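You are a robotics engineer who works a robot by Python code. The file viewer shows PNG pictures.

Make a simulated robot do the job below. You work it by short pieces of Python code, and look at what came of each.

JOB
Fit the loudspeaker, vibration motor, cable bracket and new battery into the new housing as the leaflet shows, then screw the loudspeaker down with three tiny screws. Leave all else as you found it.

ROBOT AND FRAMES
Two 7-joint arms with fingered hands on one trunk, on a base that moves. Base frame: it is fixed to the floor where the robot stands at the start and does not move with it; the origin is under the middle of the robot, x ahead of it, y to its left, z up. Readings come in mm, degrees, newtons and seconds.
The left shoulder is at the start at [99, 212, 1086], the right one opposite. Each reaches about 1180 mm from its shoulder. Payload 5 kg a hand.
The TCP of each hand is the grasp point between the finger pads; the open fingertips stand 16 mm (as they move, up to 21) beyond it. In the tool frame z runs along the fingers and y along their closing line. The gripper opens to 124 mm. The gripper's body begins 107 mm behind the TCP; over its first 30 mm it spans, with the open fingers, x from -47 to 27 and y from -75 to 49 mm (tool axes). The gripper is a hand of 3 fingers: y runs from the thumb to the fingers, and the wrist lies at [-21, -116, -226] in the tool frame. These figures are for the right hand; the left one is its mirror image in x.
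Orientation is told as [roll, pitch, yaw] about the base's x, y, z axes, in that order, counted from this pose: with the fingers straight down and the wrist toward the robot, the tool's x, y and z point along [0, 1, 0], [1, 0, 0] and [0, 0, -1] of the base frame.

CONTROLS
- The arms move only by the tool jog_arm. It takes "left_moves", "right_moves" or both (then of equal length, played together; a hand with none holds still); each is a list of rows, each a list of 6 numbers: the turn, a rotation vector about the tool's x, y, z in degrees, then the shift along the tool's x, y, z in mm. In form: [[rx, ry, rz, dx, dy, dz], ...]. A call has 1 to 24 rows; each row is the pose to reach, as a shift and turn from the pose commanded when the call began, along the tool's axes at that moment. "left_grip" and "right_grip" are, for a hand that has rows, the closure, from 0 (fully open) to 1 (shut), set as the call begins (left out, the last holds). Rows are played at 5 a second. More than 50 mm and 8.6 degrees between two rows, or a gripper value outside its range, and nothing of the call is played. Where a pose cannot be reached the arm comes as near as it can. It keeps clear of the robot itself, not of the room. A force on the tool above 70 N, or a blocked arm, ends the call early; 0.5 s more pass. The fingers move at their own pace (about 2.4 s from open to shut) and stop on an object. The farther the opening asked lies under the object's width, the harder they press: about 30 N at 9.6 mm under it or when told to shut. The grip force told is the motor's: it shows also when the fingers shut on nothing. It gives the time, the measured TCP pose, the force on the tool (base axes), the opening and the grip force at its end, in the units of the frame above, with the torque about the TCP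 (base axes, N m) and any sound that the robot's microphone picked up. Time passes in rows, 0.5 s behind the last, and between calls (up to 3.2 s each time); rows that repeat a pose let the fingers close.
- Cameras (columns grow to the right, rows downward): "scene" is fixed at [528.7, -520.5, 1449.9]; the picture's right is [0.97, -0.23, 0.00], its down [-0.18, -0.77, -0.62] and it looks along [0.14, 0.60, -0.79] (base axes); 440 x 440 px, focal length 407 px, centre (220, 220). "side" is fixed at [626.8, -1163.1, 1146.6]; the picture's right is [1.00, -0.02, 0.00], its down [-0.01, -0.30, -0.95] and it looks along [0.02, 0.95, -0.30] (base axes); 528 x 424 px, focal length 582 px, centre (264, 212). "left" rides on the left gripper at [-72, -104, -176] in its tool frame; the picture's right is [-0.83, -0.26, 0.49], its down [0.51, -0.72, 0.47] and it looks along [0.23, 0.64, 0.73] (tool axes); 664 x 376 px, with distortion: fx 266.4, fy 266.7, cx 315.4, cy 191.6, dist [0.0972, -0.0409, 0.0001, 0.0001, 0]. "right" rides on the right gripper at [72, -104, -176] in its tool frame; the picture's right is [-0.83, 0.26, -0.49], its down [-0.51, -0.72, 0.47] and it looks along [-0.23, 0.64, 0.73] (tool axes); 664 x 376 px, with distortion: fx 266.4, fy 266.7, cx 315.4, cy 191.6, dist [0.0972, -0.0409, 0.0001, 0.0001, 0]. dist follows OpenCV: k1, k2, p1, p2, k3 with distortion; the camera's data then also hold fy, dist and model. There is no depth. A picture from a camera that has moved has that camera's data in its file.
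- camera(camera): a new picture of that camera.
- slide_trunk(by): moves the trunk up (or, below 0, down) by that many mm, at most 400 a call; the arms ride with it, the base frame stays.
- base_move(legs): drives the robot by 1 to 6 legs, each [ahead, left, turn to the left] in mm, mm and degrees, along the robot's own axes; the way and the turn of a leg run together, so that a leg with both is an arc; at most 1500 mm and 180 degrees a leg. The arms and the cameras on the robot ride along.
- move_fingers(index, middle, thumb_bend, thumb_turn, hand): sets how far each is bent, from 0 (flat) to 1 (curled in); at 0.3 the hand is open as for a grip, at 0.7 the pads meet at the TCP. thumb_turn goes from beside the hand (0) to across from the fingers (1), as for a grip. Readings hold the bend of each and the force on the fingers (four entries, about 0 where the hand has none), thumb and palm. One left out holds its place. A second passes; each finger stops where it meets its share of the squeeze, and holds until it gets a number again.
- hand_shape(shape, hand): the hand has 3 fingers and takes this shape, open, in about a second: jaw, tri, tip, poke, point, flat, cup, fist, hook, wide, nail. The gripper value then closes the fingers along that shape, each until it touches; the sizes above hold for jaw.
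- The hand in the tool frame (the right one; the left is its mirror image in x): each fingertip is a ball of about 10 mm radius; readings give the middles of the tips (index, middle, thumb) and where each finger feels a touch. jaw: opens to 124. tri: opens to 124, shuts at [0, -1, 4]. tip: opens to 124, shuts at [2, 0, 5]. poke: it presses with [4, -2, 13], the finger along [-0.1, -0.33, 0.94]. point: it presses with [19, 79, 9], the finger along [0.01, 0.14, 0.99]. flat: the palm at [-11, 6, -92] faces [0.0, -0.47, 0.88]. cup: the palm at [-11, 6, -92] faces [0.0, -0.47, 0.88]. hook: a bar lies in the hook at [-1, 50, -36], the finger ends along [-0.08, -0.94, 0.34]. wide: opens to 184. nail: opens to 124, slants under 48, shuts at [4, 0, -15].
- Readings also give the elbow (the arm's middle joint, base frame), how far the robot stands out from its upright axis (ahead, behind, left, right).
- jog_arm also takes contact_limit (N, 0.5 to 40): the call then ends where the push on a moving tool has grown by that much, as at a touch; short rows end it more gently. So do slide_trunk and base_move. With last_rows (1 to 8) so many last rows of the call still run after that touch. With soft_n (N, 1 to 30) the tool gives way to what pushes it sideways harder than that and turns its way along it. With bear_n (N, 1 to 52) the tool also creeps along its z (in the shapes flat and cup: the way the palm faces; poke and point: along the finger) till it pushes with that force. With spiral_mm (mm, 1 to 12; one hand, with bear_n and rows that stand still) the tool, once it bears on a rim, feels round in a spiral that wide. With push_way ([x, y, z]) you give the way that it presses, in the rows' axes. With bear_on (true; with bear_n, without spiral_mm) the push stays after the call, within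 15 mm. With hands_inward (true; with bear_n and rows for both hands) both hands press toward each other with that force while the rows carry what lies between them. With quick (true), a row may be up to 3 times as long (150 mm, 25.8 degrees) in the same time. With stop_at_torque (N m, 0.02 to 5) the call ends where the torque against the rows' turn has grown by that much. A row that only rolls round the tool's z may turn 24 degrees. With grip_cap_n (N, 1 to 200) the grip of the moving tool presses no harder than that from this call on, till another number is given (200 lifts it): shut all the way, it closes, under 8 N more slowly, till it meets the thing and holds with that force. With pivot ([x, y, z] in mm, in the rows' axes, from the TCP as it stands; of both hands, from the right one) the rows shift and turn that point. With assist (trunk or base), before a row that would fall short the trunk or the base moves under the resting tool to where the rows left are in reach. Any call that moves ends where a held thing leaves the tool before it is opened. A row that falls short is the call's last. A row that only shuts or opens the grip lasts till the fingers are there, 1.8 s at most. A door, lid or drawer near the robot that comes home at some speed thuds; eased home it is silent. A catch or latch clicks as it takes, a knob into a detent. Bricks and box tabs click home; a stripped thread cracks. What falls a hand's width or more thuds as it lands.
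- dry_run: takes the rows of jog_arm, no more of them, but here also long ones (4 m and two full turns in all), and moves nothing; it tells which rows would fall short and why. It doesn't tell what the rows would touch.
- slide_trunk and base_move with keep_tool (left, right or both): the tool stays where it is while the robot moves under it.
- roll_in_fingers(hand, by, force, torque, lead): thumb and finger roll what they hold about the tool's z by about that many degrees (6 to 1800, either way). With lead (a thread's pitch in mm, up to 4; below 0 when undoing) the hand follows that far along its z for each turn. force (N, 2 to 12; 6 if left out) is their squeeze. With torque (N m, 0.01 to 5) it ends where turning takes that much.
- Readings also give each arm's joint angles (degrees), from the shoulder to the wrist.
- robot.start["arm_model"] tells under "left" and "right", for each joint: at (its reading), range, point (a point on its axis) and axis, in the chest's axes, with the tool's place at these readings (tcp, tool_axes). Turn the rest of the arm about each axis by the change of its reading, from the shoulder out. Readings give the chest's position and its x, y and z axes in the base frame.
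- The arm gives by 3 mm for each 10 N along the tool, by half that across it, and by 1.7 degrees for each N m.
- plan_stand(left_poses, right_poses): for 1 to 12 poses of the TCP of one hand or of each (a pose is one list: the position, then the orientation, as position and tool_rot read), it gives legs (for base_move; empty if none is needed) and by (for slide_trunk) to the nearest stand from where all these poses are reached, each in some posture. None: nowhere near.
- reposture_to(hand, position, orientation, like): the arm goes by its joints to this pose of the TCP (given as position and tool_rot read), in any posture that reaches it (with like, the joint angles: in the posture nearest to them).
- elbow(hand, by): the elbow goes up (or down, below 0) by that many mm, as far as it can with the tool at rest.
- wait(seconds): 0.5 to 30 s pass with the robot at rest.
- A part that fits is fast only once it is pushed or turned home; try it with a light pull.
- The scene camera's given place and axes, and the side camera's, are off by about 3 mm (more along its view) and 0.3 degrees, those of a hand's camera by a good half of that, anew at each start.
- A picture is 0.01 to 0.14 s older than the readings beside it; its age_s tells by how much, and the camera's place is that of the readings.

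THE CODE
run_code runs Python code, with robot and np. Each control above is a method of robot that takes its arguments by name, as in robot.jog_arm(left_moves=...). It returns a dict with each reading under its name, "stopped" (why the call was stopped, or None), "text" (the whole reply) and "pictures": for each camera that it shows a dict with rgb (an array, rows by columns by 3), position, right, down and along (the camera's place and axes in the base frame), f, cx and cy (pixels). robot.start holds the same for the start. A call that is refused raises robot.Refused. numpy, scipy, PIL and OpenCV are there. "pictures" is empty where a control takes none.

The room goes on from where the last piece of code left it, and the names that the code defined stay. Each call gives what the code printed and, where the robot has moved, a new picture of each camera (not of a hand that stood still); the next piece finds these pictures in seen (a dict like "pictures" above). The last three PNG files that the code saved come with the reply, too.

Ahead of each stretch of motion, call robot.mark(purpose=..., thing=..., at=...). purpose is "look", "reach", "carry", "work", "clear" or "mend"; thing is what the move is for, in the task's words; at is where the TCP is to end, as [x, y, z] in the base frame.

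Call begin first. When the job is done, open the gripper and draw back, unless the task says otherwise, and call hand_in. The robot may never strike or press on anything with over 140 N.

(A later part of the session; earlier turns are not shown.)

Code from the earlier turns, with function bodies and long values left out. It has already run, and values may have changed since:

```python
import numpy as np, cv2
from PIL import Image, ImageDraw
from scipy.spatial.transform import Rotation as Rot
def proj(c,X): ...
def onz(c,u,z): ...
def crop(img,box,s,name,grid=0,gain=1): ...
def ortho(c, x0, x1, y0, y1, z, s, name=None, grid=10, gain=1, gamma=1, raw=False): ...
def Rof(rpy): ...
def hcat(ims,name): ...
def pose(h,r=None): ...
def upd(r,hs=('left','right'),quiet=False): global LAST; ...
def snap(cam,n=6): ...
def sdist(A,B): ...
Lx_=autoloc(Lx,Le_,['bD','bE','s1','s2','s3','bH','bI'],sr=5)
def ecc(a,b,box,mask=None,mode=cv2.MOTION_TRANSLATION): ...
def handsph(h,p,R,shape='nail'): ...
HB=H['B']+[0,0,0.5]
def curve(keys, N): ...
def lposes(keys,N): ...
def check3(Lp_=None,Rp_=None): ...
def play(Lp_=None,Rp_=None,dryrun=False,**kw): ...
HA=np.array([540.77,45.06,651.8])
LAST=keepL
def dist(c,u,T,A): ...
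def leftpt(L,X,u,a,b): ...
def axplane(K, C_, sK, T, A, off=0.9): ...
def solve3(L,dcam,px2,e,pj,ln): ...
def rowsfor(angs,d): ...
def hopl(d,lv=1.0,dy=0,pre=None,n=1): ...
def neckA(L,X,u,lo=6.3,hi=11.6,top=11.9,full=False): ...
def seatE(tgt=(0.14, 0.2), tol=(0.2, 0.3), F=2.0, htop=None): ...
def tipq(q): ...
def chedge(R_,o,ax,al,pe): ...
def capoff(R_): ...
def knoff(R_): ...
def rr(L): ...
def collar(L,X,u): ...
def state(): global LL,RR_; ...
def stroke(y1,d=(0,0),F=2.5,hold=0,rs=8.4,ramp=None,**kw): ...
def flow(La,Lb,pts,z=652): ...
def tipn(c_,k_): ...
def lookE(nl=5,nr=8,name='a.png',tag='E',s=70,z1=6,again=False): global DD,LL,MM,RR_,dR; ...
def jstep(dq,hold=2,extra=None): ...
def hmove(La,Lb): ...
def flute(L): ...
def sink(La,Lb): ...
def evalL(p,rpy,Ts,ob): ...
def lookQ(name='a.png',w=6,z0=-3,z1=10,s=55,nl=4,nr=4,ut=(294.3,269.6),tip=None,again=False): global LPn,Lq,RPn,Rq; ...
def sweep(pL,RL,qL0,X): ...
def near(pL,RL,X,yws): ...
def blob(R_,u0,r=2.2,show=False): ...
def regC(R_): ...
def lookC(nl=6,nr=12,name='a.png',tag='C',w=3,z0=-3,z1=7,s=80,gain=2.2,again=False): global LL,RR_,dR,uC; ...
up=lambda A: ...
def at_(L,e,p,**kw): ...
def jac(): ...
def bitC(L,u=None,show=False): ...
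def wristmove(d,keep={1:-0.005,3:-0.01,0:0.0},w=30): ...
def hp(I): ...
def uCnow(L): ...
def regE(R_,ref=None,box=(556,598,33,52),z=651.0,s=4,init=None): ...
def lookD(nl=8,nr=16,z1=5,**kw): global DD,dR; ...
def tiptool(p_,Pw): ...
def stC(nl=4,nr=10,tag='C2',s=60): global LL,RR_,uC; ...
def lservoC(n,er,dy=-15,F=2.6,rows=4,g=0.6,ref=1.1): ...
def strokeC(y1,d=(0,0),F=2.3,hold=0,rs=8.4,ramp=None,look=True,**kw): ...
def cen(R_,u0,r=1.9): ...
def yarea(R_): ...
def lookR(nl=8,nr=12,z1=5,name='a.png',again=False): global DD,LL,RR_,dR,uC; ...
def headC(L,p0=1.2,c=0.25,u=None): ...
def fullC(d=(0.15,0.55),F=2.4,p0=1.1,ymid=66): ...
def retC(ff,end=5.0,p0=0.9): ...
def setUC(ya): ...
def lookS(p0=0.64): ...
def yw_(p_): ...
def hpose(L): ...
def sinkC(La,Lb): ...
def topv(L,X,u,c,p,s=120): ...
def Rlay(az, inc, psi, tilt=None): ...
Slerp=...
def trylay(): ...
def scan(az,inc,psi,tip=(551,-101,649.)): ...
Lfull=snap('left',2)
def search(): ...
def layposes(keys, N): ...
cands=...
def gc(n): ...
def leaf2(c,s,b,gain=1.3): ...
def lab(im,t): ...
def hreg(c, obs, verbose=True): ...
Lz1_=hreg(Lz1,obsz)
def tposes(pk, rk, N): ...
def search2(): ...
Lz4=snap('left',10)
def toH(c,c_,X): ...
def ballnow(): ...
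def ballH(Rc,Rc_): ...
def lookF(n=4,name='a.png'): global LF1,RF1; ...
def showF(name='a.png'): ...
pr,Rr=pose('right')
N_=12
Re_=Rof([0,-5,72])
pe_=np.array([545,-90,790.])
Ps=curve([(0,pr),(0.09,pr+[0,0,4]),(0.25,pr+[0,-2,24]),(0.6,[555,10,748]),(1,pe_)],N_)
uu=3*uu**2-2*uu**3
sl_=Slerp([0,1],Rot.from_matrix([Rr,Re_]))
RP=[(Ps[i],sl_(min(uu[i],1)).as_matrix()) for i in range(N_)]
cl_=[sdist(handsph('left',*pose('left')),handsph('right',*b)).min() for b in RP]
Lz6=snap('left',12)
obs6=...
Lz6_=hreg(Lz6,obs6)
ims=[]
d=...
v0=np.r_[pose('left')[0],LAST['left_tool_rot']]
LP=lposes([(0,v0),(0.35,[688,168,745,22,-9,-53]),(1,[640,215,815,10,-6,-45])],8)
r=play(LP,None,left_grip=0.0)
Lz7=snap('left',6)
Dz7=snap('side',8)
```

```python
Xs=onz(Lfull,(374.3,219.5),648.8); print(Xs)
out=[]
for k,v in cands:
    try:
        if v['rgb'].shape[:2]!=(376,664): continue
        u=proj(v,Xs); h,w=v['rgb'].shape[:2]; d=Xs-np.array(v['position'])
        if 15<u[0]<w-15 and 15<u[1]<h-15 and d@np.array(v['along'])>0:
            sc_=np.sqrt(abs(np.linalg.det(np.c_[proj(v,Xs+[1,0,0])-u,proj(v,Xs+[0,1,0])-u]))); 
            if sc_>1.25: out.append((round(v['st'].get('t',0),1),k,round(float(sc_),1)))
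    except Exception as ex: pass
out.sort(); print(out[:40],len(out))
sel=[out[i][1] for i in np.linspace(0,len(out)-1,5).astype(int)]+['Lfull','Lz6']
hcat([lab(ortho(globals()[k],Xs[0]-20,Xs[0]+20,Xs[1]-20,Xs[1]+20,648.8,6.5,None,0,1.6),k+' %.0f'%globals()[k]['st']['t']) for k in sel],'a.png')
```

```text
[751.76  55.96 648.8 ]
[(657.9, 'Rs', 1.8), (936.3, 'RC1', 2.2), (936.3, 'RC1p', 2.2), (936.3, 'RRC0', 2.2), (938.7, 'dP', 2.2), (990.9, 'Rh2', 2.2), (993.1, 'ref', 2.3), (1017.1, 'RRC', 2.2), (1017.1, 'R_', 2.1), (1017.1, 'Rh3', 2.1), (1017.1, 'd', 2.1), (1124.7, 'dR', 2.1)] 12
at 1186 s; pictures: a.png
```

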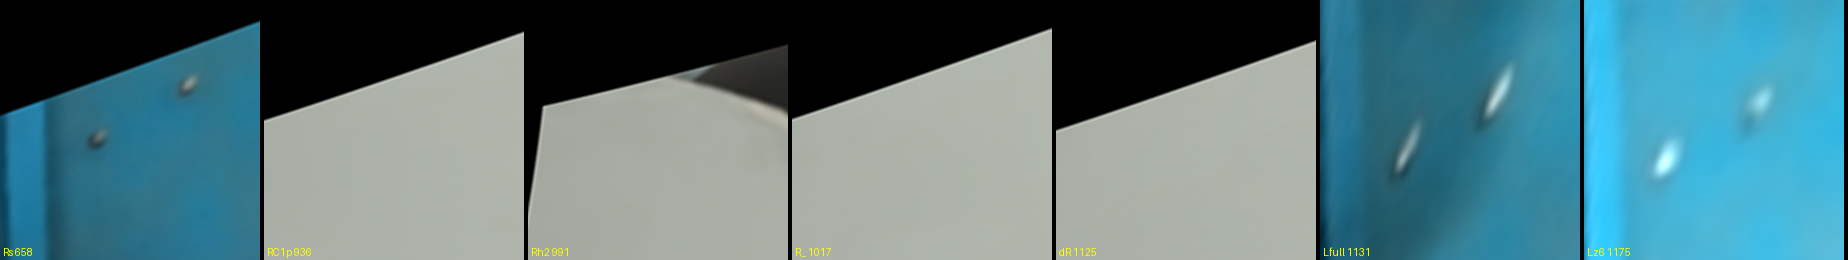

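Request:
hand_in()

```text
Handed in.
```

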